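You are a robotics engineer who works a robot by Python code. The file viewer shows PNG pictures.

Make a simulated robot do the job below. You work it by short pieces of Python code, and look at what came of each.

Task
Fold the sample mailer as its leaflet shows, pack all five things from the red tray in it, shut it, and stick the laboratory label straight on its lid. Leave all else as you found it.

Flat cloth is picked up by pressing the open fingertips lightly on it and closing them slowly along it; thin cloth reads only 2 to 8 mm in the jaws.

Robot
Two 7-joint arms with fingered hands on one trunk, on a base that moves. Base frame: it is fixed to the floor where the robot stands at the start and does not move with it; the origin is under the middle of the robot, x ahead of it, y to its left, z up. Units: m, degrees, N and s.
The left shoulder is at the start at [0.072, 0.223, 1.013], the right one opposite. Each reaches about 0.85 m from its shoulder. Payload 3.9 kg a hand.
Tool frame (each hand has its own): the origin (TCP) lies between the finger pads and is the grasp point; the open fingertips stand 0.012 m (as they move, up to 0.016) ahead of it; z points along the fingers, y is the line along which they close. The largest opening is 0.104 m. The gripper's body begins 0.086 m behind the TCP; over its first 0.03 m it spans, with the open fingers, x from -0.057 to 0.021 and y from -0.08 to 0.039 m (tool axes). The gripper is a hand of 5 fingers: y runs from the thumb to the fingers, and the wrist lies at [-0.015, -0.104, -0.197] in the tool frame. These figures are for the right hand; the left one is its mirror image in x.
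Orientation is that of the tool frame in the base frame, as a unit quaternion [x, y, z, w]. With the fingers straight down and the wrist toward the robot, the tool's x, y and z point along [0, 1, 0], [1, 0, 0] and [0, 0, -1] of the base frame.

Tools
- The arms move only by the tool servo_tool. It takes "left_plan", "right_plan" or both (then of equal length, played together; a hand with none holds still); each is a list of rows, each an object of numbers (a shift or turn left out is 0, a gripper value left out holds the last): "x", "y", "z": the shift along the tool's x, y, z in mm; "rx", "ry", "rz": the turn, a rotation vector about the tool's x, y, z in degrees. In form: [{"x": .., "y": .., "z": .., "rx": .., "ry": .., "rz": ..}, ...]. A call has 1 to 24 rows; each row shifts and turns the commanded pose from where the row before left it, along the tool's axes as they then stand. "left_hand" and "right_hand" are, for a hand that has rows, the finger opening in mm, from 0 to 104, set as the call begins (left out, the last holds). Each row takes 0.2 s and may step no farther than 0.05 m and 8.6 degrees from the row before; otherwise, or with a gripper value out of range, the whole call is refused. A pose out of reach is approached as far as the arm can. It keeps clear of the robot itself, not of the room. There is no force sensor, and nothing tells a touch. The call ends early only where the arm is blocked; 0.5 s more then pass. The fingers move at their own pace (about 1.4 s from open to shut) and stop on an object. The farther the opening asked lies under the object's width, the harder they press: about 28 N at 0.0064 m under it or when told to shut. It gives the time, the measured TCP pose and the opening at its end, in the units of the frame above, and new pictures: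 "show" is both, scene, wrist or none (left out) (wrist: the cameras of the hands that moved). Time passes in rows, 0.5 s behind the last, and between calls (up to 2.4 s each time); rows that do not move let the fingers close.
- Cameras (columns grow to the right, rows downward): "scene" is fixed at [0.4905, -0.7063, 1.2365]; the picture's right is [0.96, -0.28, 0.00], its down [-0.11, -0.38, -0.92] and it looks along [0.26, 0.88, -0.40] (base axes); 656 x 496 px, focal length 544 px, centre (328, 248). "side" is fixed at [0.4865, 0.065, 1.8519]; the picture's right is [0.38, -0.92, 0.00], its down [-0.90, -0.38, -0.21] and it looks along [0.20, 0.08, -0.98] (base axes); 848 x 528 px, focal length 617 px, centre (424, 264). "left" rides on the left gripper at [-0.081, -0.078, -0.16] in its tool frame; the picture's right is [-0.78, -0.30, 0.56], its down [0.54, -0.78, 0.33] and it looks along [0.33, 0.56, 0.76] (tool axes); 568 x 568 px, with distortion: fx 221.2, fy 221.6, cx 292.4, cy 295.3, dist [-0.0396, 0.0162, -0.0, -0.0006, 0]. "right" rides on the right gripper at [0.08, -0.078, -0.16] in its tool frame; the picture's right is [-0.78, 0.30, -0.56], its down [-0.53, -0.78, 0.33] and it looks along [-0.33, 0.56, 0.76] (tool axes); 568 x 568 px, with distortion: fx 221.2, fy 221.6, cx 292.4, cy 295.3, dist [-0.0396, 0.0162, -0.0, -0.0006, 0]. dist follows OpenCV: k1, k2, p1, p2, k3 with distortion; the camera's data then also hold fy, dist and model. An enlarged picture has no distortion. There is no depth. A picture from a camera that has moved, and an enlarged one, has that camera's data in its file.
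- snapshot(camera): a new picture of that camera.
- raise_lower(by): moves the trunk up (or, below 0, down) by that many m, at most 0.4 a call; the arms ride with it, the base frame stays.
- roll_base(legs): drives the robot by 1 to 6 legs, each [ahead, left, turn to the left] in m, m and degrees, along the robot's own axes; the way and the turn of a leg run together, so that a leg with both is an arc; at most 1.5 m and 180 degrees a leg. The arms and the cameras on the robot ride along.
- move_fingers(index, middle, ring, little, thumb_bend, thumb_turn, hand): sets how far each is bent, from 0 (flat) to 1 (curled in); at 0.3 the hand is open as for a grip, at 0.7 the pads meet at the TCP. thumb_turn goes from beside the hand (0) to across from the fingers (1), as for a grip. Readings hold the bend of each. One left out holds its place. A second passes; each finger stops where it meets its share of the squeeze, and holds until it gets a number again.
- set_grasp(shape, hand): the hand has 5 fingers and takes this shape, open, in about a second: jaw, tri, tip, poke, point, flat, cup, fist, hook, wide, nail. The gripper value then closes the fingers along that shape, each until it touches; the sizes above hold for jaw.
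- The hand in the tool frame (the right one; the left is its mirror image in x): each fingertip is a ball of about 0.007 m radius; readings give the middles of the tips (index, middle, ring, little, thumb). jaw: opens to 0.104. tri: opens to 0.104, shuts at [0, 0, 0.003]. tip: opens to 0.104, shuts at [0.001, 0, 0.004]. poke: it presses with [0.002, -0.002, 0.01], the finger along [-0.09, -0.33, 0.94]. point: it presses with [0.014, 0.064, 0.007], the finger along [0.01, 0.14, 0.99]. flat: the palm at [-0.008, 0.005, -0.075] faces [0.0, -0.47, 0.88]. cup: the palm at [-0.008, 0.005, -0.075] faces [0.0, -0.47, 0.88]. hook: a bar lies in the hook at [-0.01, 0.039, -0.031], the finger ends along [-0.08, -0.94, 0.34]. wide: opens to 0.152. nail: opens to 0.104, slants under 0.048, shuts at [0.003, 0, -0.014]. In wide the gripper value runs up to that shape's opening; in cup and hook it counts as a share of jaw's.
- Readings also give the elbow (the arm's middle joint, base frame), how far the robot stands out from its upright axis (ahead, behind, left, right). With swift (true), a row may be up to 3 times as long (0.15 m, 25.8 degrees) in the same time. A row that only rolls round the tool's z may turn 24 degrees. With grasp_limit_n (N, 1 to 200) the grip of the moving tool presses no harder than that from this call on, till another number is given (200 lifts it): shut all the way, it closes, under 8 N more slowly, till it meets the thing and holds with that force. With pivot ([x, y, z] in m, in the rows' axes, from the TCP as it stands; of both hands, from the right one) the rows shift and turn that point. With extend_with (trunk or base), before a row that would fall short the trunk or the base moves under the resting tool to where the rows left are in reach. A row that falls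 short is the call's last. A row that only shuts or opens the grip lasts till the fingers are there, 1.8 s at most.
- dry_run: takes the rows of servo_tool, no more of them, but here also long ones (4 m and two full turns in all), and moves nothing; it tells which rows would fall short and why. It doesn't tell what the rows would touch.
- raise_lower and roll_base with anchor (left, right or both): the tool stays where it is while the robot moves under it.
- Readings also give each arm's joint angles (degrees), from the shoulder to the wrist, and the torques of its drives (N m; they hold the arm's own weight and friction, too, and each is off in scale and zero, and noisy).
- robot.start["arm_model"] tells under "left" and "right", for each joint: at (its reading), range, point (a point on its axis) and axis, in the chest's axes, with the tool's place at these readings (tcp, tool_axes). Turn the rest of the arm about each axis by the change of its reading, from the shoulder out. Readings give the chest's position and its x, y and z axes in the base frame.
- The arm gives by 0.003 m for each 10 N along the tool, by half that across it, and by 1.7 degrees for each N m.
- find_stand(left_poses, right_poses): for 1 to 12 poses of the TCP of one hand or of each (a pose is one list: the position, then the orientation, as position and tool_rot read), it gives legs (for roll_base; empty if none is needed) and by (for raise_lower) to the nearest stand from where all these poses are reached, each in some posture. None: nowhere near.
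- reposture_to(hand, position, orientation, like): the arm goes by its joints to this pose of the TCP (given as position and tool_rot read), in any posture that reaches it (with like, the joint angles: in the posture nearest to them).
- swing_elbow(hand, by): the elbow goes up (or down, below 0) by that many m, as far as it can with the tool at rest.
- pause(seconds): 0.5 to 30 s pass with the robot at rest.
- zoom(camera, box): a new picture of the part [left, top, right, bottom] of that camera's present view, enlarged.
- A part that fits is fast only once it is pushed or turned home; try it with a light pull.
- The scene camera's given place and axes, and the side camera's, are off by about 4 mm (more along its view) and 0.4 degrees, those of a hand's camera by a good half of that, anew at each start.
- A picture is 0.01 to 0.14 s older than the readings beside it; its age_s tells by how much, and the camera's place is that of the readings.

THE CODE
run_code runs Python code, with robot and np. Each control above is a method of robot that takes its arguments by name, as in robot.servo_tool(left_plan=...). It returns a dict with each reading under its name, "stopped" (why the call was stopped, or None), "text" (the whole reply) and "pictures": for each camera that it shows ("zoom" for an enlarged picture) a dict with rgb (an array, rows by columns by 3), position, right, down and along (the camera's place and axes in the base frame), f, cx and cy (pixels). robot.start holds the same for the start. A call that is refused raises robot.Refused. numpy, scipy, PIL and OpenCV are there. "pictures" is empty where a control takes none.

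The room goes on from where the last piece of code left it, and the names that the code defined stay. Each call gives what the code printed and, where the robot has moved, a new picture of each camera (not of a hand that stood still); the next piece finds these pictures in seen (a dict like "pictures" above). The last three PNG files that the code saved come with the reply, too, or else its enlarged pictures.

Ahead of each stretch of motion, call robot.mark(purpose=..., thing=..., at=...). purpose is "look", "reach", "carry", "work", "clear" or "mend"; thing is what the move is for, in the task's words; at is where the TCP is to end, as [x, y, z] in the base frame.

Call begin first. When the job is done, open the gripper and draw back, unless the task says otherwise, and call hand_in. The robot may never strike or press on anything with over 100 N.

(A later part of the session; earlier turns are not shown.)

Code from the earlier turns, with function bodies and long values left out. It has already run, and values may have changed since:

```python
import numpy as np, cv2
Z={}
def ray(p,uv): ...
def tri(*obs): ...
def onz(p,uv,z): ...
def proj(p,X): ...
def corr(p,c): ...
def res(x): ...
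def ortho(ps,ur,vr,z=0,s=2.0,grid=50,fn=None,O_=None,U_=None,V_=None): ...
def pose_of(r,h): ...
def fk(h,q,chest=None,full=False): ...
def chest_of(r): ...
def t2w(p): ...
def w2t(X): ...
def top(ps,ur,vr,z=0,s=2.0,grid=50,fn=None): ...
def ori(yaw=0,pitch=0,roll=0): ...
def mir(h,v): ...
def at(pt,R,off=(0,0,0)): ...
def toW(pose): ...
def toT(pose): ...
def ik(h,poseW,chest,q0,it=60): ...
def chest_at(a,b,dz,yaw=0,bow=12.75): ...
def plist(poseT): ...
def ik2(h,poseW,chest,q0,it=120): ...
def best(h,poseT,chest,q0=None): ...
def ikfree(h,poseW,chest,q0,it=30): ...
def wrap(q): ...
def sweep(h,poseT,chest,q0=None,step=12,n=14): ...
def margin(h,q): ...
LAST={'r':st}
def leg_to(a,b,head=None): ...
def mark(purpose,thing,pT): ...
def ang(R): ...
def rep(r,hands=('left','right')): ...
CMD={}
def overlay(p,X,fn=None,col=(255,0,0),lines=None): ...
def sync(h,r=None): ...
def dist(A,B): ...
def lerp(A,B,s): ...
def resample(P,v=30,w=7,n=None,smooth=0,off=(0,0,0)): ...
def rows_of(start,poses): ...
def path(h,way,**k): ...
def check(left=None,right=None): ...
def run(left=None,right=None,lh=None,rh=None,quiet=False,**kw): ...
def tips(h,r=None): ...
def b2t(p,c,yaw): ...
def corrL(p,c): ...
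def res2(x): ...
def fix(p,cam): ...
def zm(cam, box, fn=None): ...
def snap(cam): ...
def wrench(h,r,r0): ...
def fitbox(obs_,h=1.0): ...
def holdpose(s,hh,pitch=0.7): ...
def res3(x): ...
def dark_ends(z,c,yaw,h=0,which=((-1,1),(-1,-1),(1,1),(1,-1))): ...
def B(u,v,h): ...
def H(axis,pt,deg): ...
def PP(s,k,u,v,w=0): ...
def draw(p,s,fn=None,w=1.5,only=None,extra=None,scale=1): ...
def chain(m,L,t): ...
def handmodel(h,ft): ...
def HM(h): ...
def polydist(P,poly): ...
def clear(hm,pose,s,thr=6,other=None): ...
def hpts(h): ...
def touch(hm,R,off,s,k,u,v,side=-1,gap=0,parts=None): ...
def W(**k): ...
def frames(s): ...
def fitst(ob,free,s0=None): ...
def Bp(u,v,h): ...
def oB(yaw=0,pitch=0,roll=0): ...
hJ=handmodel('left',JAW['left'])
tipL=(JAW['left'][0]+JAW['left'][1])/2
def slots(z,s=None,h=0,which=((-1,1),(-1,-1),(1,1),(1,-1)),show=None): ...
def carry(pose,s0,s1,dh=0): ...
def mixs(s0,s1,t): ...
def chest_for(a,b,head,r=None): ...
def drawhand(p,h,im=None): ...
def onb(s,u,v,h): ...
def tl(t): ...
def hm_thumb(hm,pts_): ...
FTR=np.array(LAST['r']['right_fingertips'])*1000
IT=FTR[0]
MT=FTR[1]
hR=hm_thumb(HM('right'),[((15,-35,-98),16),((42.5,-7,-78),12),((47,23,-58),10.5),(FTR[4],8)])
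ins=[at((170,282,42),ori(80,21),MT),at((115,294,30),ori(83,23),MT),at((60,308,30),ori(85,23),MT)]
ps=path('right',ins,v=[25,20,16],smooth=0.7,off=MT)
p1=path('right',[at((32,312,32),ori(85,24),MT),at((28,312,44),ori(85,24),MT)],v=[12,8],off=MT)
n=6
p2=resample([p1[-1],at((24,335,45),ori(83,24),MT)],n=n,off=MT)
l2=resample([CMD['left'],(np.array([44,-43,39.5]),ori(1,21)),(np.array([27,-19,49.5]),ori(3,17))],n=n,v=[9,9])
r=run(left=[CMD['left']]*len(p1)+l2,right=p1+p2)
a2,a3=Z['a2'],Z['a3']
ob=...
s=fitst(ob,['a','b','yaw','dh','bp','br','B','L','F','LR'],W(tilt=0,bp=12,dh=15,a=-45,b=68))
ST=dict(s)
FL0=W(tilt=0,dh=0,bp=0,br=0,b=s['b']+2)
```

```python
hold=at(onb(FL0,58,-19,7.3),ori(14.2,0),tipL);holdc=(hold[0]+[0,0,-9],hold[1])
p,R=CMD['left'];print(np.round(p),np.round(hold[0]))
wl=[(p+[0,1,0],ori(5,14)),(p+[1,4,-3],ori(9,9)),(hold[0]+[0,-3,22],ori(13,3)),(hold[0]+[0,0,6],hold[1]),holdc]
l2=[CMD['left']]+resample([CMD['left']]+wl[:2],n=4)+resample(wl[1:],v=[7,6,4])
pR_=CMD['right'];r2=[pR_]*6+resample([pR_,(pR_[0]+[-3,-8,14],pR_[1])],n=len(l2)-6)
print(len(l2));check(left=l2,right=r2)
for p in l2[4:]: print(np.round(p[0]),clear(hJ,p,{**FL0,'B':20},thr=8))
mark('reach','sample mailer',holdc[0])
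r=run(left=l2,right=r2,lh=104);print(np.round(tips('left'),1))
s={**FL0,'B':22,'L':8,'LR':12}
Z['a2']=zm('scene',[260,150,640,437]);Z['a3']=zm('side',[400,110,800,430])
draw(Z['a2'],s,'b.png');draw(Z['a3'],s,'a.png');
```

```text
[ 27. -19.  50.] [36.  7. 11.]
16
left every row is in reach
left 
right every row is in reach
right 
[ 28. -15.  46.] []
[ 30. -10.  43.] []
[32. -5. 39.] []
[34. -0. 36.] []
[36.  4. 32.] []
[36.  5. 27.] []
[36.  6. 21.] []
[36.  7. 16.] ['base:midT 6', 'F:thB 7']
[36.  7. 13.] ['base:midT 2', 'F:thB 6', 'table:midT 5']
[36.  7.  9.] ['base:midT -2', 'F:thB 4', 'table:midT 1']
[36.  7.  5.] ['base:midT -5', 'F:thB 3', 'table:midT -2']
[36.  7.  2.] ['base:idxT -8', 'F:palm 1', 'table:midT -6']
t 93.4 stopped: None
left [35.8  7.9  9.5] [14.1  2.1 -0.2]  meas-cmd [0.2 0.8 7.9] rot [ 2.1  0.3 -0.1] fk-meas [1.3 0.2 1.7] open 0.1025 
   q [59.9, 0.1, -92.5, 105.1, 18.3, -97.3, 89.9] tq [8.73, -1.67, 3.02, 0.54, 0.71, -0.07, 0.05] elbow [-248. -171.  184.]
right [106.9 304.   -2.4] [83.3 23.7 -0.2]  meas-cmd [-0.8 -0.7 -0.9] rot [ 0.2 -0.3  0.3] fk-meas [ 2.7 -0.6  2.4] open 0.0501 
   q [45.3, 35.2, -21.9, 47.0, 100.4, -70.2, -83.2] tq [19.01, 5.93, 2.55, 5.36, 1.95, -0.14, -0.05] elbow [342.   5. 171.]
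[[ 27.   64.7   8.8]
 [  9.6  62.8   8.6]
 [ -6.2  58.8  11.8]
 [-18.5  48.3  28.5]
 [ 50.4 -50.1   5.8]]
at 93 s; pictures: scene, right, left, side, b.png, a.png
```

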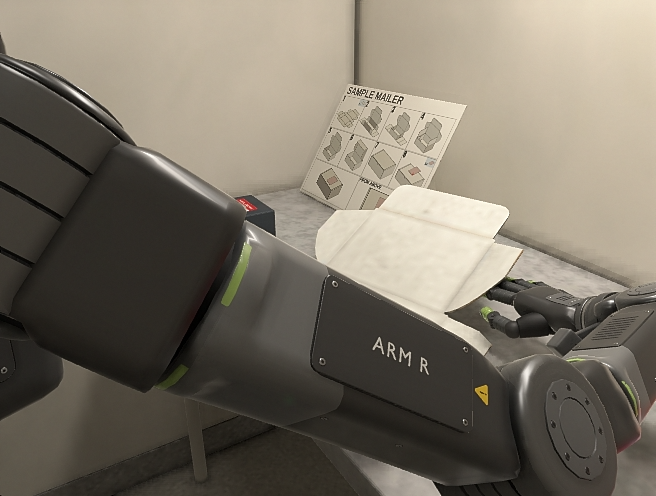

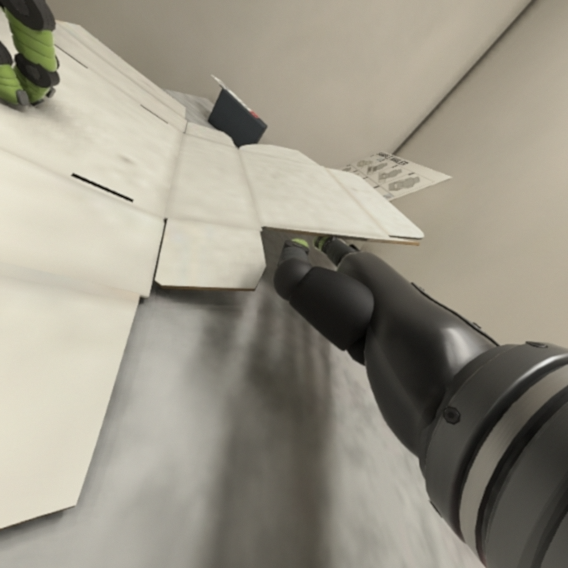

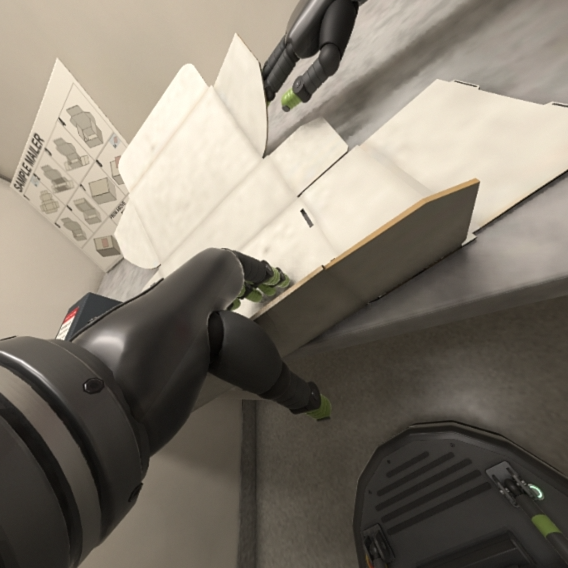

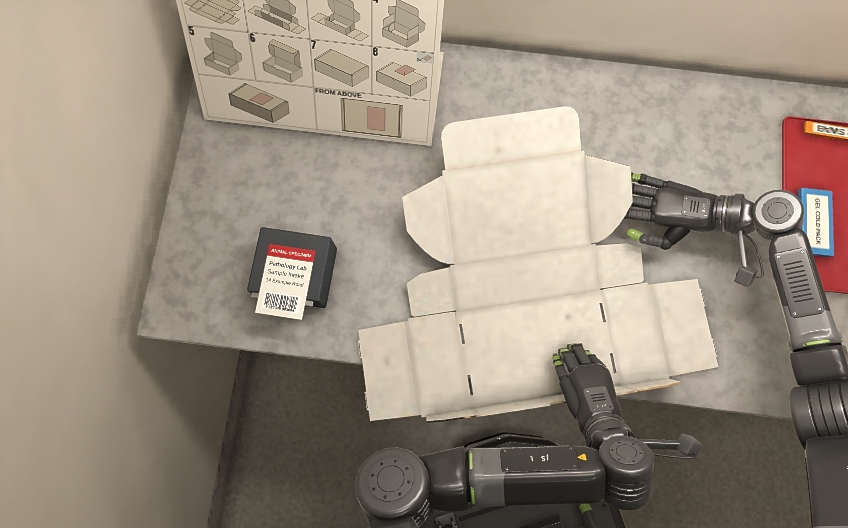

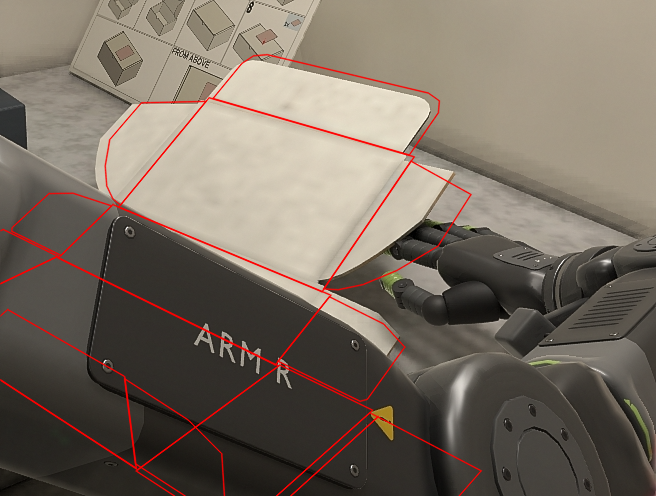

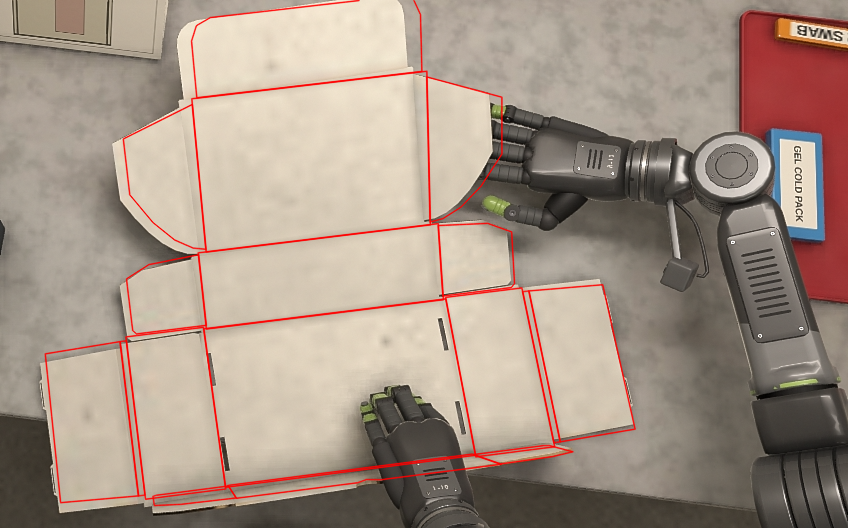

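```python
a2,a3=Z['a2'],Z['a3']
z=zm('side',[440,270,660,407]);ob=slots(z,{**FL0,'yaw':15.5,'a':-45,'b':65});print(len(ob))
ob+=[(a2,(454,172),'LR',(188.2,289)),(a3,(491,94),'LR',(188.2,289)),(a2,(133,104),'LL',(-188.2,289)),(a3,(113,143),'LL',(-188.2,289)),
(a2,(408,155),'L',(117,320.6)),(a3,(413,68),'L',(117,320.6)),(a3,(599,280),'IR',(294.3,75.4)),(a3,(572,449),'FR',(201.6,-144)),(a3,(153,507),'FL',(-201.6,-144)),(a3,(512,231),'BR',(201.6,144)),(a2,(393,342),'BR',(201.6,144))]
s=fitst(ob,['a','b','yaw','B','L','F','LR'],{**FL0,'B':20,'L':8,'LR':25})
ST=dict(s)
oL=(HM('left'),toT(pose_of(LAST['r'],'left')))
pm=toT(pose_of(LAST['r'],'right'));f=frames(ST)['L'];print(np.round((tips('right')-f[:3,3])@f[:3,:3]),clear(hR,pm,ST,thr=15))
ch=chest_of(LAST['r']);q=np.array(LAST['r']['right_joint angles'])
wayB=[];stB=[]
for al,La,rho,u,ya,pi,ro in[(28,13,160,106,69,25,0),(40,14,135,100,72,24,0),(52,11,108,98,77,20,2),(64,3,82,98,84,13,5),(76,0,66,98,90,6,8),(90,0,63,98,95,-2,10),(104,0,63,98,97,-8,10),(118,0,63,98,98,-13,10),(133,0,63,98,98,-17,10)]:
    s_={**ST,'B':al,'L':La,'LR':0};k='L' if rho>81 else 'B'
    p=touch(hR,ori(ya+ST['yaw'],pi,ro),IT,s_,k,u,81+rho,parts=['idxT','midT']);wayB.append(p);stB.append(s_)
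    m,q,el=best('right',p,ch,q);print(al,np.round(p[0]+p[1]@IT),clear(hR,p,s_,other=oL),clear(oL[0],oL[1],s_,thr=10),m,q)
```

```text
4
{'a': -44.7, 'b': 65.1, 'yaw': 15.5, 'B': 28.6, 'L': -4.3, 'F': 82.9, 'LR': 28.7} res mm [1.  2.1 0.9 0.6 0.2 1.  0.5 2.1 3.2 2.9 2.  2.3 3.1 4.2 6.2]
[[134. 221.  -6.]
 [132. 245. -15.]
 [148. 262. -18.]
 [180. 271. -23.]
 [178. 179.  15.]] ['L:idxT 8', 'LR:idxT 2']
28 [ -2. 307.  77.] ['L:idxM -0', 'LR:midP -11'] ['base:midT 2', 'F:palm 6', 'table:midT 5'] 41 [ 51.  33. -29.  43. 104. -69. -84.]
40 [  2. 273.  85.] ['L:idxM -1', 'LR:midP -10'] ['base:midT 2', 'F:palm 6', 'table:midT 5'] 47 [ 47.  39. -32.  55. 107. -67. -79.]
52 [  8. 242.  80.] ['L:idxM -1', 'LR:idxP -10'] ['base:midT 2', 'F:palm 6', 'table:midT 5'] 45 [ 48.  42. -38.  59. 109. -70. -77.]
64 [ 15. 215.  67.] ['B:idxT 3', 'L:idxM -1', 'LR:idxP -9'] ['base:midT 2', 'F:palm 6', 'table:midT 5'] 39 [ 55.  44. -50.  58. 112. -75. -77.]
76 [ 21. 194.  60.] ['B:idxM -1', 'L:idxM -0', 'BR:idxM 0', 'LR:idxP -3'] ['base:midT 2', 'F:palm 6', 'table:midT 5'] 35 [ 63.  44. -63.  57. 114. -79. -77.]
90 [ 26. 177.  61.] ['B:idxT 0', 'L:idxM 4', 'LR:thT 3'] ['base:midT 2', 'F:palm 6', 'table:midT 5'] 33 [ 73.  43. -77.  58. 115. -82. -75.]
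104 [ 30. 162.  62.] ['B:idxT -0', 'LR:thP -8'] ['base:midT 2', 'F:palm 6', 'table:midT 5'] 33 [ 78.  45. -84.  64. 113. -81. -72.]
118 [ 34. 148.  58.] ['B:idxT -0', 'LR:thT 4'] ['base:midT 2', 'F:palm 6', 'table:midT 5'] 34 [ 81.  45. -88.  70. 111. -80. -67.]
133 [ 38. 134.  50.] ['B:idxT -0'] ['base:midT 2', 'F:palm 6', 'T:wrist 3', 'table:midT 5'] 35 [ 83.  46. -91.  75. 108. -80. -63.]
at 93 s; pictures: 209_zoom.png
```

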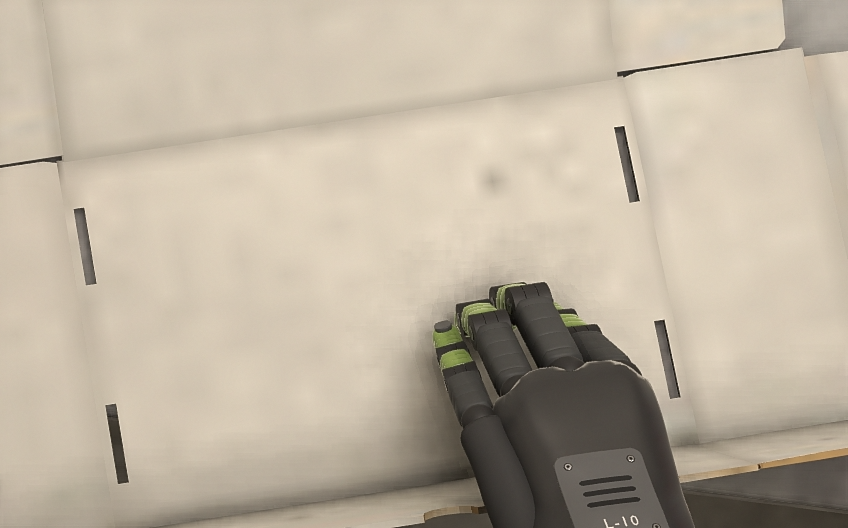

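```python
s=fitst(ob,['a','b','yaw','B','L','F','LR','dh','bp','br'],{**FL0,'B':20,'L':8,'LR':25})
print(np.round([PP(s,'base',u,v) for u in(-128,128) for v in(-81,81)],1))
draw(snap('right'),s,'a.png');draw(zm('left',[200,20,568,388]),s,'b.png');
```

```text
{'a': -45.3, 'b': 64.3, 'yaw': 15.4, 'B': 27.1, 'L': -2.0, 'F': 83.1, 'LR': 26.9, 'dh': 3.4, 'bp': -0.5, 'br': -0.4} res mm [0.5 1.5 1.1 0.6 0.2 0.2 0.2 1.  2.4 2.  0.5 1.7 2.9 4.3 7.6]
[[-147.2  -47.7    1.8]
 [-190.2  108.5    0.3]
 [  99.6   20.1    3.5]
 [  56.7  176.3    2. ]]
at 93 s; pictures: a.png, b.png
```

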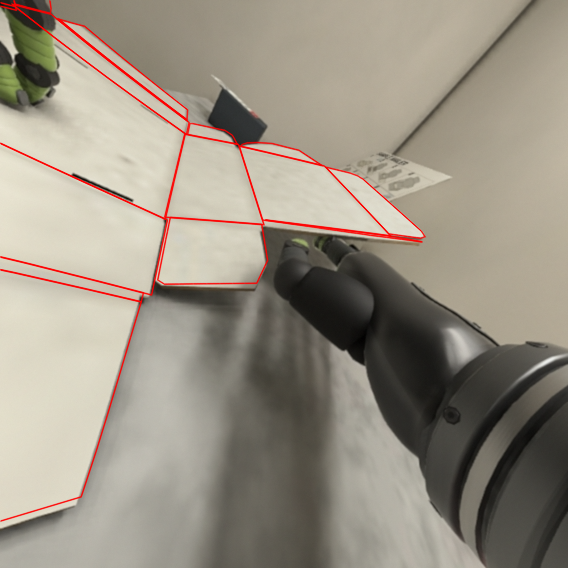

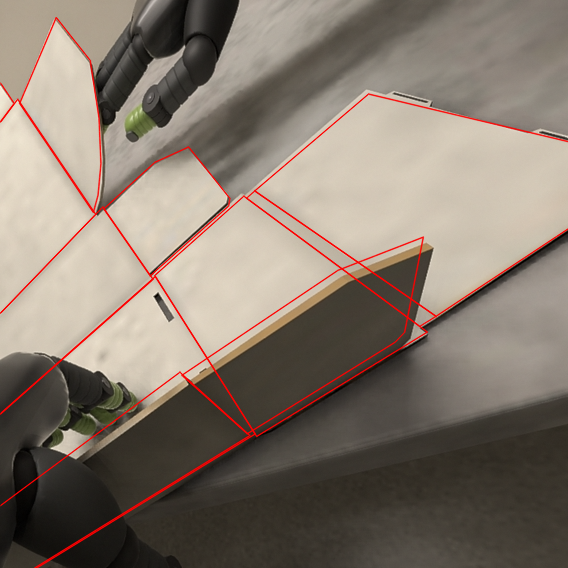

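```python
ST.update(B=25,L=0,F=80,LR=27,dh=0,bp=0,br=0)
TH=np.array([FTR[4],(47,23,-58),(42.5,-7,-78)])
wayB=[];stB=[];q=np.array(LAST['r']['right_joint angles'])
for al,La,rho,u,ya,pi,ro in[(30,3,150,112,72,25,0),(42,5,130,102,78,24,0),(54,4,105,100,86,19,3),(65,2,80,100,93,11,10),(77,0,65,100,100,2,17),(90,0,63,100,104,-6,22),(104,0,63,100,104,-11,22),(118,0,63,100,102,-15,18),(133,0,63,100,100,-17,14)]:
    s_={**ST,'B':al,'L':La,'LR':0};k='L' if rho>81 else 'B'
    p=touch(hR,ori(ya+ST['yaw'],pi,ro),IT,s_,k,u,81+rho,parts=['idxT','midT']);wayB.append(p);stB.append(s_)
    f=frames(s_)['L'];m,q,el=best('right',p,ch,q)
    print(al,np.round(p[0]+p[1]@IT),clear(hR,p,s_,other=oL),m,q[3],np.round((p[0]+TH@p[1].T-f[:3,3])@f[:3,:3]).tolist())
ps=path('right',wayB,v=[12,14,14,14,12,10,9,9,8],w=5,smooth=0.5,off=IT);print(len(ps));check(right=ps)
```

```text
30 [  6. 302.  67.] ['L:idxT -0', 'LR:midP -10'] 33 36.0 [[159.0, 192.0, 10.0], [177.0, 181.0, 20.0], [212.0, 179.0, 28.0]]
42 [  4. 271.  78.] ['L:idxM -0', 'LR:idxP -10'] 39 42.0 [[154.0, 183.0, 12.0], [173.0, 176.0, 23.0], [208.0, 179.0, 29.0]]
54 [ 11. 239.  77.] ['L:idxM -0', 'LR:idxP -10'] 34 43.0 [[157.0, 173.0, 15.0], [177.0, 172.0, 26.0], [212.0, 181.0, 28.0]]
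65 [ 19. 210.  67.] ['B:idxT -0', 'L:idxM -1', 'LR:idxP -4'] 28 39.0 [[159.0, 167.0, 17.0], [179.0, 172.0, 26.0], [212.0, 187.0, 23.0]]
77 [ 24. 192.  60.] ['B:idxT -0', 'L:idxM 3', 'BR:thT 5', 'LR:idxM 4'] 18 26.0 [[158.0, 170.0, 7.0], [177.0, 182.0, 12.0], [206.0, 201.0, 1.0]]
90 [ 28. 178.  61.] ['B:idxT -0', 'LR:thP -2'] 11 17.0 [[154.0, 180.0, -6.0], [171.0, 195.0, -8.0], [195.0, 214.0, -27.0]]
104 [ 32. 163.  62.] ['B:idxT -0'] 17 36.0 [[151.0, 183.0, -17.0], [167.0, 198.0, -22.0], [189.0, 215.0, -47.0]]
118 [ 36. 149.  58.] ['B:idxT -0'] 25 55.0 [[149.0, 183.0, -24.0], [164.0, 198.0, -32.0], [185.0, 212.0, -59.0]]
133 [ 40. 134.  50.] ['B:idxT -0'] 31 68.0 [[148.0, 181.0, -31.0], [163.0, 195.0, -41.0], [184.0, 204.0, -70.0]]
21
right every row is in reach
right
at 93 s; pictures: scene, side
```

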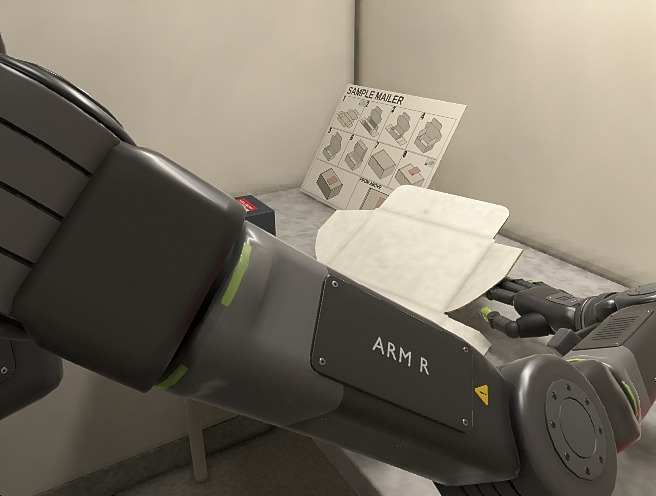

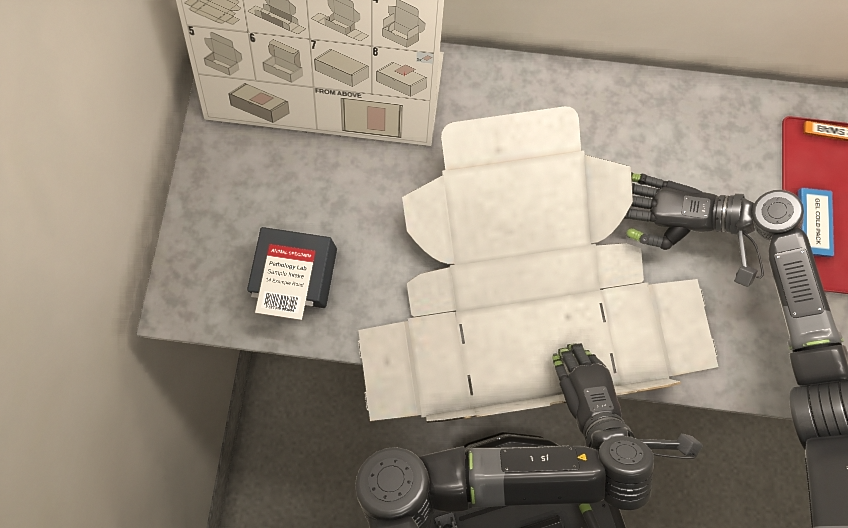

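```python
wayB[4]=touch(hR,ori(97+ST['yaw'],1,14),IT,stB[4],'B',100,81+67,parts=['idxT','midT'])
wayB[5]=touch(hR,ori(100+ST['yaw'],-8,19),IT,stB[5],'B',100,81+64,parts=['idxT','midT'])
ps=path('right',wayB[:6],v=[12,13,13,13,11,9],w=5,smooth=0.5,off=IT)
mark('work','back wall of the mailer',wayB[5][0])
r=run(right=ps);rep(r,['left']);print(r['right_fingertips'])
s=W(B=90,L=0,LR=10)
Z['a2']=zm('scene',[230,60,640,370]);Z['a3']=zm('side',[400,160,800,440])
draw(Z['a2'],s,'b.png');draw(Z['a3'],s,'a.png');
```

```text
t 97.1 stopped: None
right [112.7 226.6  49.3] [114.9  -7.9  18.9]  meas-cmd [-1.1  0.1  1.6] rot [ 0.1  0.2 -0.6] fk-meas [ 0.9 -1.   2. ] open 0.0521 
   q [67.4, 27.5, -45.1, 40.3, 82.5, -107.0, -77.9] tq [18.43, 2.14, 1.64, 3.18, 1.17, -1.31, -0.33] elbow [269.  54. 247.]
t 97.1 stopped: None
left [34.8  8.5  9.3] [14.5  2.  -0. ]  meas-cmd [-0.7  1.5  7.7] rot [1.9 0.5 0.3] fk-meas [-0.1 -0.6  1.4] open 0.1024 
   q [59.9, 0.0, -92.5, 104.9, 18.3, -97.5, 90.0] tq [8.93, -3.01, 3.29, 1.14, 0.81, 0.44, 0.03] elbow [-248. -170.  183.]
[[0.0069, 0.0973, -0.0251], [-0.0115, 0.1057, -0.0192], [-0.0334, 0.0992, -0.0265], [-0.055, 0.0753, -0.0362], [0.038, 0.0407, -0.0476]]
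at 97 s; pictures: scene, right, side, b.png, a.png
```

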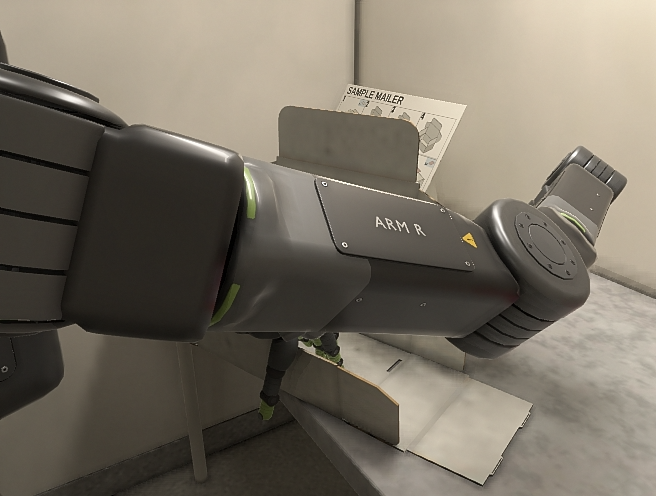

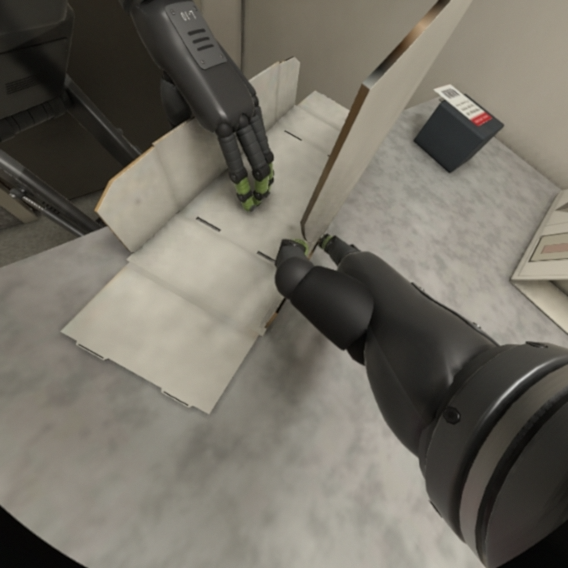

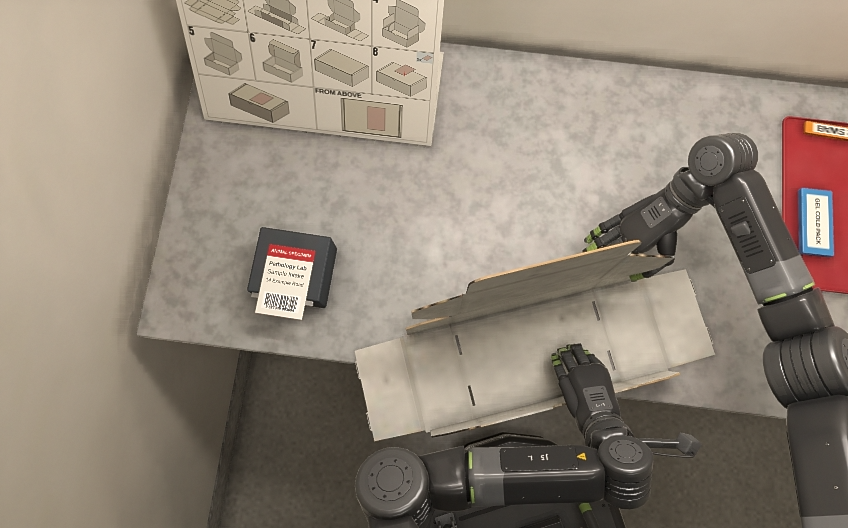

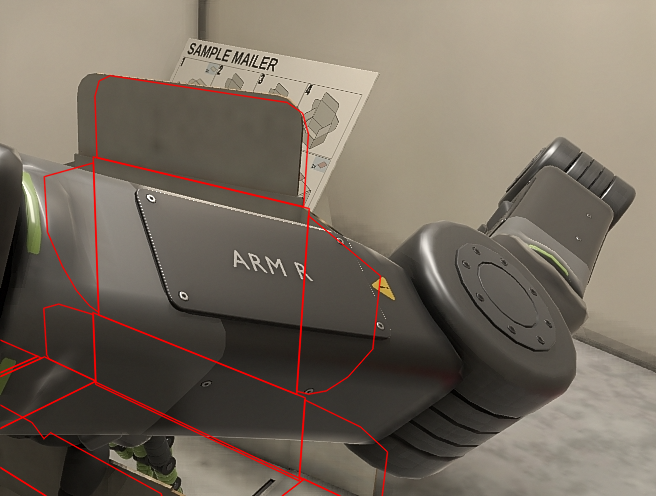

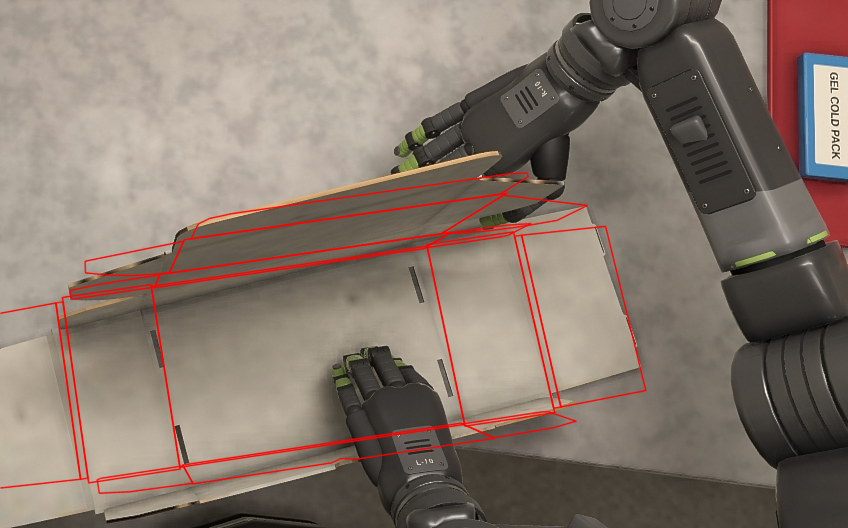

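```python
s=W(B=83,L=0,LR=0,yaw=21,a=-47,b=57)
z=zm('side',[440,270,660,407]);ob=slots(z,s);print(len(ob));s=fitst(ob,['a','b','yaw'],s)
Z['b1']=zm('left',[150,0,520,370]);Z['b2']=zm('right',[50,0,480,430])
draw(Z['b1'],s,'a.png');draw(Z['b2'],s,'b.png');draw(Z['a3'],s,'c.png');
```

```text
4
{'a': -48.8, 'b': 57.8, 'yaw': 20.5} res mm [1.8 1.7 0.3 0.9]
at 97 s; pictures: a.png, b.png, c.png
```

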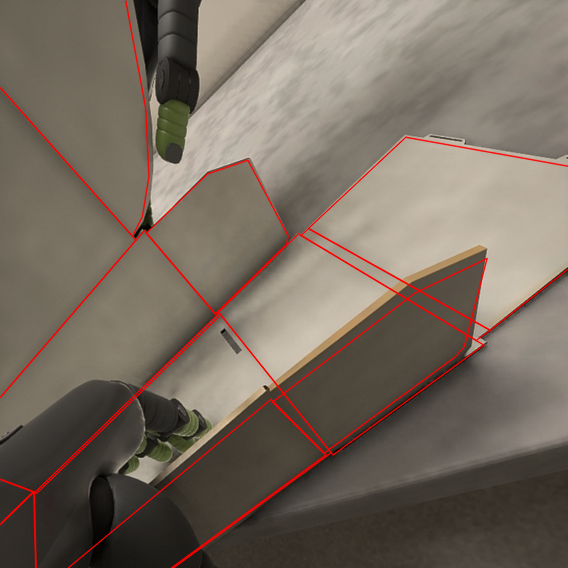

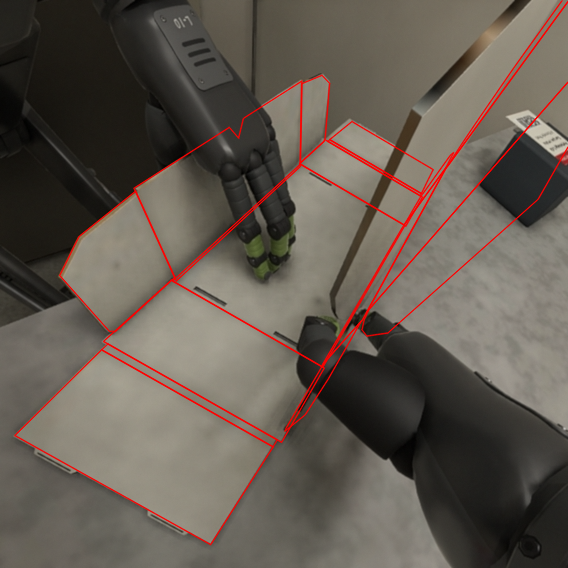

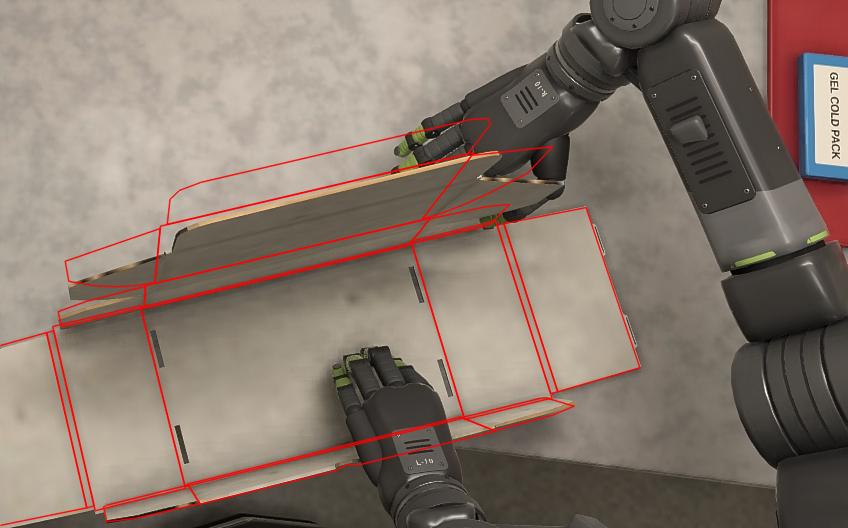

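```python
b1,b2,a3,a2=Z['b1'],Z['b2'],Z['a3'],Z['a2']
ob2=ob+[(b1,(250,158),'BR',(201.6,144)),(b1,(207,173),'BR',(177,156)),(b1,(405,136),'IR',(294.3,75.4)),(b1,(487,246),'FR',(201.6,-144,0)),(b2,(59,276),'FR',(201.6,-144,0)),(b2,(211,544),'IR',(294.3,75.4)),(b2,(15,437),'IR',(294.3,-75.4)),
(a3,(480,178),'L',(117,320.6,0)),(a3,(558,182),'LR',(188.2,289,0)),(b2,(415,112),'LR',(188.2,231.8,0)),(a2,(75,153),'L',(-117,320.6,0)),(a3,(70,285),'LL',(-188.2,289,0))]
s=fitst(ob2,['a','b','yaw','B','L','F','LR'],s);ST=dict(s)
FTR=np.array(LAST['r']['right_fingertips'])*1000;IT=FTR[0];MT=FTR[1]
hR=hm_thumb(HM('right'),[((15,-35,-98),16),((42.5,-7,-78),12),((47,23,-58),10.5),(FTR[4],8)])
oL=(HM('left'),toT(pose_of(LAST['r'],'left')))
pm=toT(pose_of(LAST['r'],'right'));f=frames(ST)['B'];print(np.round((tips('right')-f[:3,3])@f[:3,:3],1),clear(hR,pm,ST,thr=12))
f=frames(ST)['base'];print(np.round((tips('left')-f[:3,3])@f[:3,:3],1))
wayB=[];stB=[];q=np.array(LAST['r']['right_joint angles'])
for al,rho,u,ya,pi,ro in[(95,63,104,96,-10,19),(107,62,104,96,-13,18),(119,62,104,95,-16,16),(133,62,104,94,-18,14)]:
    s_={**ST,'B':al}
    p=touch(hR,ori(ya+ST['yaw'],pi,ro),IT,s_,'B',u,81+rho,parts=['idxT','midT']);wayB.append(p);stB.append(s_)
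    m,q,el=best('right',p,ch,q)
    print(al,np.round(p[0]+p[1]@IT),clear(hR,p,s_,other=oL),clear(oL[0],oL[1],s_,thr=10),m,q[3])
```

```text
{'a': -48.3, 'b': 57.4, 'yaw': 20.8, 'B': 85.3, 'L': 4.4, 'F': 81.7, 'LR': 9.3} res mm [ 0.9  3.   0.3  0.6  2.2  1.2  1.1  3.9  0.6  0.7  0.4  1.9  4.2 82.3
  3.   0.6]
[[111.3 145.5  -4.7]
 [102.7 134.2 -20.2]
 [106.5 136.8 -43.8]
 [127.1 144.1 -69.4]
 [165.5 182.6  14.4]] ['B:idxT -4', 'L:idxT 2', 'BR:idxM -1', 'LR:thT 2']
[[  71.9  -18.9   10. ]
 [  54.9  -15.     8.2]
 [  38.7  -12.8   13.1]
 [  23.6  -18.4   29.8]
 [  53.8 -133.7    6.8]]
95 [ 19. 173.  62.] ['B:idxT 0', 'LR:thT -2'] ['base:midT -0', 'F:thB 5', 'table:midT 3'] 21 41.0
107 [ 24. 161.  60.] ['B:idxT 0'] ['base:midT -0', 'F:thB 5', 'table:midT 3'] 24 51.0
119 [ 28. 149.  57.] ['B:idxT -0'] ['base:midT -0', 'F:thB 5', 'table:midT 3'] 28 61.0
133 [ 33. 136.  49.] ['B:idxT -0'] ['base:midT -0', 'F:thB 5', 'T:wrist -17', 'table:midT 3'] 31 69.0
at 97 s; pictures: none, as the robot has not moved
```

```python
ps=path('right',wayB,v=7,w=5,smooth=0.5,off=IT);check(right=ps)
mark('work','back wall of the mailer',wayB[-1][0])
r=run(right=ps);rep(r,['left']);print(r['right_fingertips'])
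s=W(B=129)
Z['a2']=zm('scene',[150,100,640,470]);Z['a3']=zm('side',[400,200,800,480]);Z['b2']=zm('right',[50,0,480,430])
draw(Z['a2'],s,'b.png');draw(Z['a3'],s,'a.png');draw(Z['b2'],s,'c.png');
```

```text
right every row is in reach
right 
t 99.4 stopped: None
right [123.4 187.8  54.3] [114.4 -16.4  13.2]  meas-cmd [2.8 2.  0.5] rot [ 0.   1.7 -0.8] fk-meas [ 1.5 -0.7 -0.1] open 0.0594 
   q [59.2, 36.9, -46.3, 69.9, 81.8, -103.9, -63.5] tq [16.05, -1.82, 2.54, 5.59, 2.78, -1.12, 0.18] elbow [327.  32. 225.]
t 99.4 stopped: None
left [34.2  8.2 11.6] [14.6  2.3 -0.1]  meas-cmd [-1.3  1.1 10. ] rot [2.3 0.5 0.4] fk-meas [ 2.4 -0.8  0.2] open 0.1026 
   q [59.8, 0.1, -92.7, 105.3, 17.8, -97.7, 90.4] tq [8.68, -1.13, 2.71, -0.25, 0.57, 0.91, 0.03] elbow [-248. -172.  184.]
[[0.0048, 0.1027, -0.034], [-0.0115, 0.1057, -0.0192], [-0.0334, 0.0992, -0.0265], [-0.055, 0.0753, -0.0362], [0.0438, 0.0438, -0.0543]]
at 100 s; pictures: scene, right, side, b.png, a.png, c.png
```

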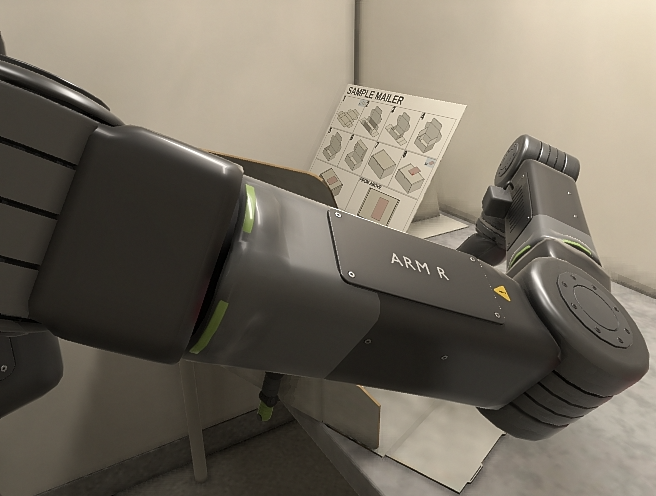

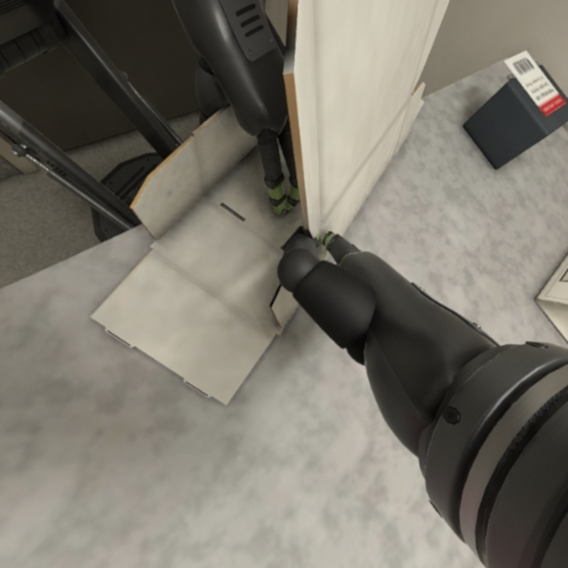

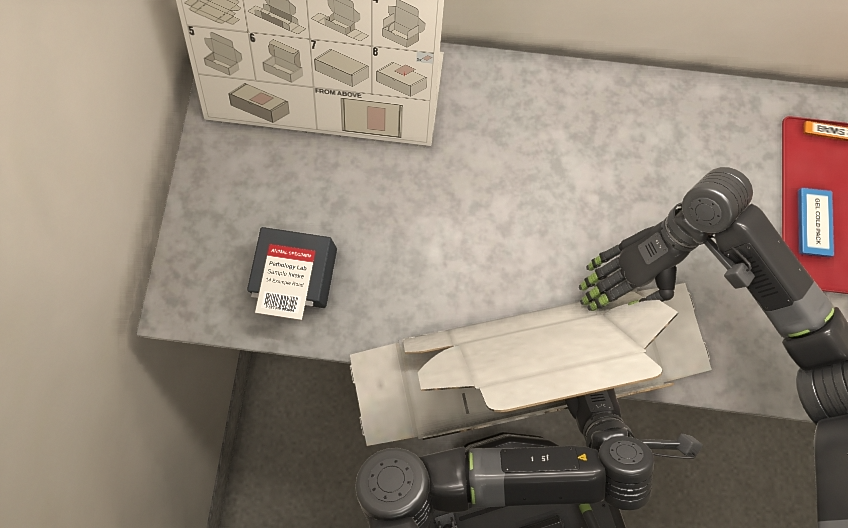

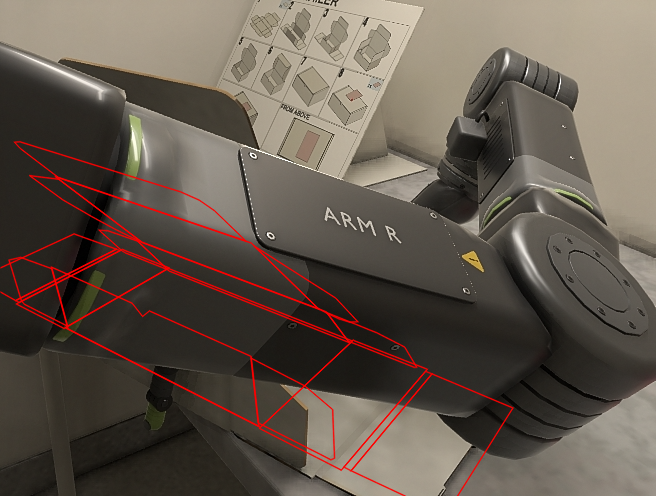

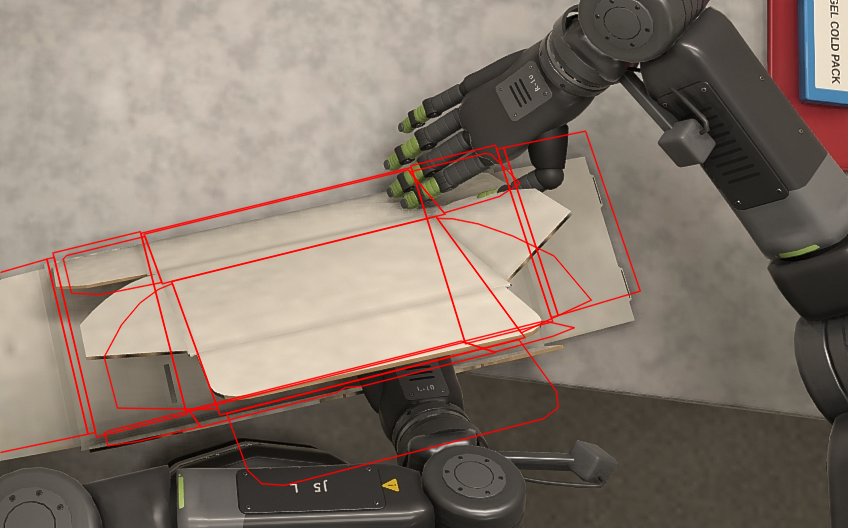

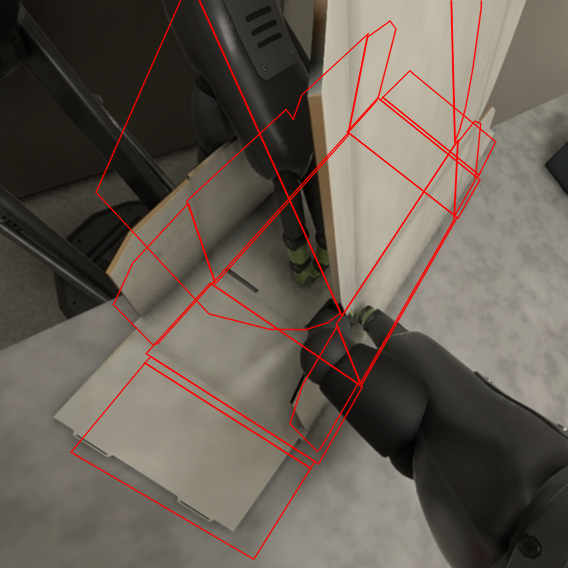

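```python
Z['b1']=zm('left',[100,0,568,468]);b1,b2,a3,a2=Z['b1'],Z['b2'],Z['a3'],Z['a2']
ob2=[(b2,(233,530),'IR',(294.3,75.4)),(b2,(54,417),'IR',(294.3,-75.4)),(a3,(584,157),'IR',(294.3,75.4)),(a3,(634,321),'IR',(294.3,-75.4)),(a3,(167,365),'base',(-121.5,-26.5)),(a3,(175,403),'base',(-121.5,-59.7)),(b2,(257,291),'base',(121.5,-26.5)),
(a3,(563,347),'FR',(201.6,-144,0)),(b2,(107,272),'FR',(201.6,-144,0)),(a3,(509,284),'L',(117,320.6,0)),(a3,(190,355),'L',(-117,320.6,0)),(a3,(570,213),'LR',(188.2,289,0)),(a3,(86,358),'LL',(-188.2,289,0)),(a3,(60,288),'BL',(-201.6,144,0)),(b2,(316,97),'LR',(188.2,231.8,0))]
s=fitst(ob2,['a','b','yaw','B','L','F','LR'],W(b=40,B=110,LR=-20))
print(np.round([PP(s,'base',u,v) for u in(-128,128) for v in(-81,81)],1))
FTR=np.array(LAST['r']['right_fingertips'])*1000
for k in('B','LR'):
    f=frames(s)[k];print(k,np.round((tips('right')-f[:3,3])@f[:3,:3],1))
f=frames(s)['base'];print(np.round((tips('left')-f[:3,3])@f[:3,:3],1),clear(HM('left'),toT(pose_of(LAST['r'],'left')),s,thr=10))
draw(b1,s,'a.png');draw(b2,s,'b.png');zm('side',[590,230,730,340],'c.png');
```

```text
{'a': -53.8, 'b': 38.7, 'yaw': 19.1, 'B': 114.7, 'L': 0.9, 'F': 89.2, 'LR': -24.1} res mm [ 0.2  1.4  1.4  0.3  0.3  0.3  1.1  1.8  1.1  1.4  1.1  2.3  2.1  2.
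 83.1]
[[-148.2  -79.8   -1.5]
 [-201.3   73.3   -1.5]
 [  93.7    4.1   -1.5]
 [  40.6  157.2   -1.5]]
B [[108.9 140.9 -14.4]
 [109.1 119.  -18. ]
 [111.1 112.4 -41. ]
 [128.9 111.1 -69.5]
 [162.3 191.4 -10.1]]
LR [[115.3 140.7 -15.9]
 [116.8 118.7 -18.8]
 [128.  111.8 -38.9]
 [155.9 109.9 -57.6]
 [162.6 191.2   9. ]]
[[  82.9   -1.    12.6]
 [  67.5    0.8   11.1]
 [  49.6    4.    15.7]
 [  34.5   -1.7   33.8]
 [  67.9 -117.     8.2]] ['base:midT 3', 'F:thB -1', 'table:midT 6']
at 100 s; pictures: a.png, b.png, c.png
```

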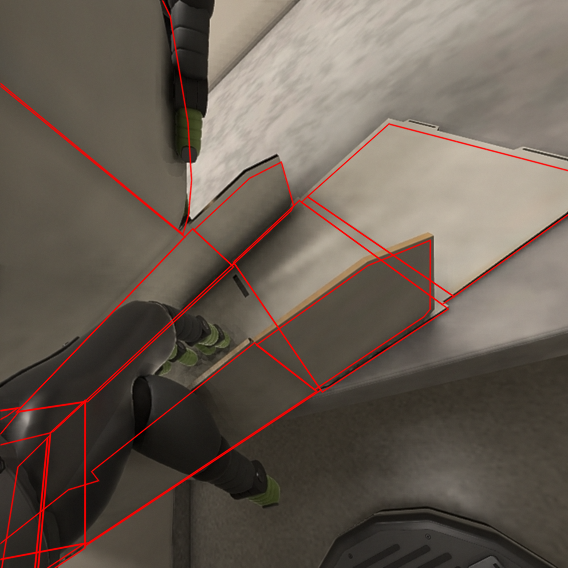

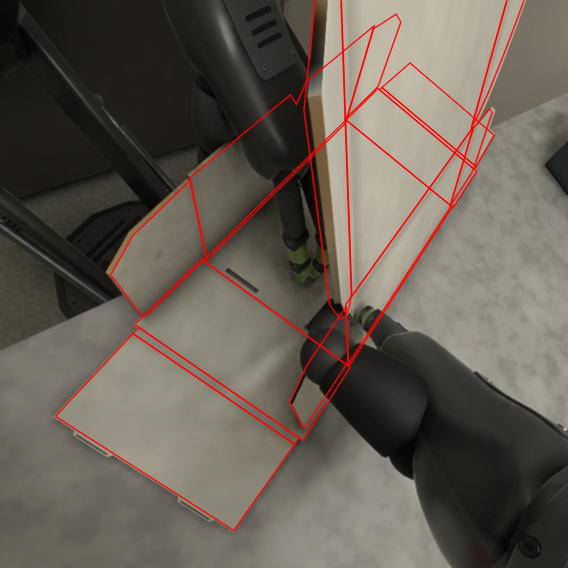

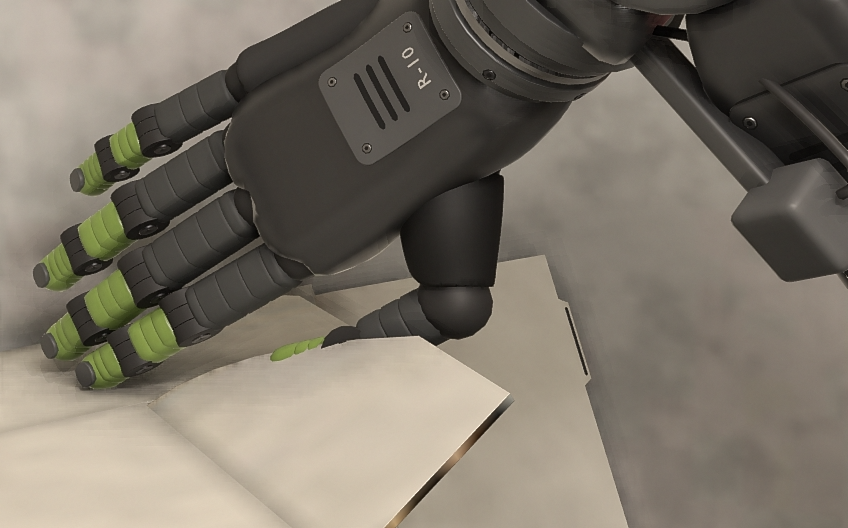

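```python
ST=dict(s);ST['B']=111
IT=FTR[0];p,R=CMD['right'];t0=p+R@IT
fB=frames(ST)['base'];tb=(t0-fB[:3,3])@fB[:3,:3];rho0=np.hypot(tb[1]-81,tb[2]);al0=np.degrees(np.arctan2(tb[2],tb[1]-81));print(tb,rho0,al0)
def arcB(u,rho,al): return fB[:3,3]+fB[:3,:3]@np.array([u,81+rho*np.cos(np.radians(al)),rho*np.sin(np.radians(al))])
ya=ang(R)[0]
way=[at(arcB(tb[0]+4,rho0,al0),ori(ya-1,-8,10),IT),at(arcB(tb[0]+5,rho0-1,al0+3),ori(ya-1,-3,6),IT),at(arcB(tb[0]+5,rho0-3,al0+13),ori(ya-1,-4,4),IT),at(arcB(tb[0]+5,rho0-4,al0+23),ori(ya-1,-6,2),IT)]
hR=hm_thumb(HM('right'),[((15,-35,-98),16),((46,-7,-80),12),((52,25,-63),10.5),(FTR[4],8)])
for p_,B_ in zip(way,(111,114,124,134)):
    s_=W(B=B_,LR=0);f=frames(s_)['B'];print(clear(hR,p_,s_,thr=8),np.round((p_[0]+FTR@p_[1].T-f[:3,3])@f[:3,:3])[[0,1,4]].tolist())
ps=path('right',way,v=5,w=5,off=IT);check(right=ps)
```

```text
[105.73270707  66.59543056  57.05622955] 58.84645232451287 104.16896819804157
['B:idxT -2', 'BR:idxT 3', 'LR:thT 5'] [[110.0, 139.0, -7.0], [108.0, 118.0, -13.0], [168.0, 182.0, 8.0]]
['B:idxT -2', 'BR:idxT 2'] [[111.0, 138.0, -7.0], [107.0, 117.0, -13.0], [171.0, 176.0, 11.0]]
['B:idxT -2', 'BR:idxT 3'] [[111.0, 136.0, -7.0], [108.0, 115.0, -10.0], [171.0, 177.0, 5.0]]
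['B:idxT -2', 'BR:idxT 3', 'LR:thT 7'] [[111.0, 135.0, -7.0], [108.0, 113.0, -7.0], [170.0, 179.0, -2.0]]
right every row is in reach
right
at 100 s; pictures: scene, side
```

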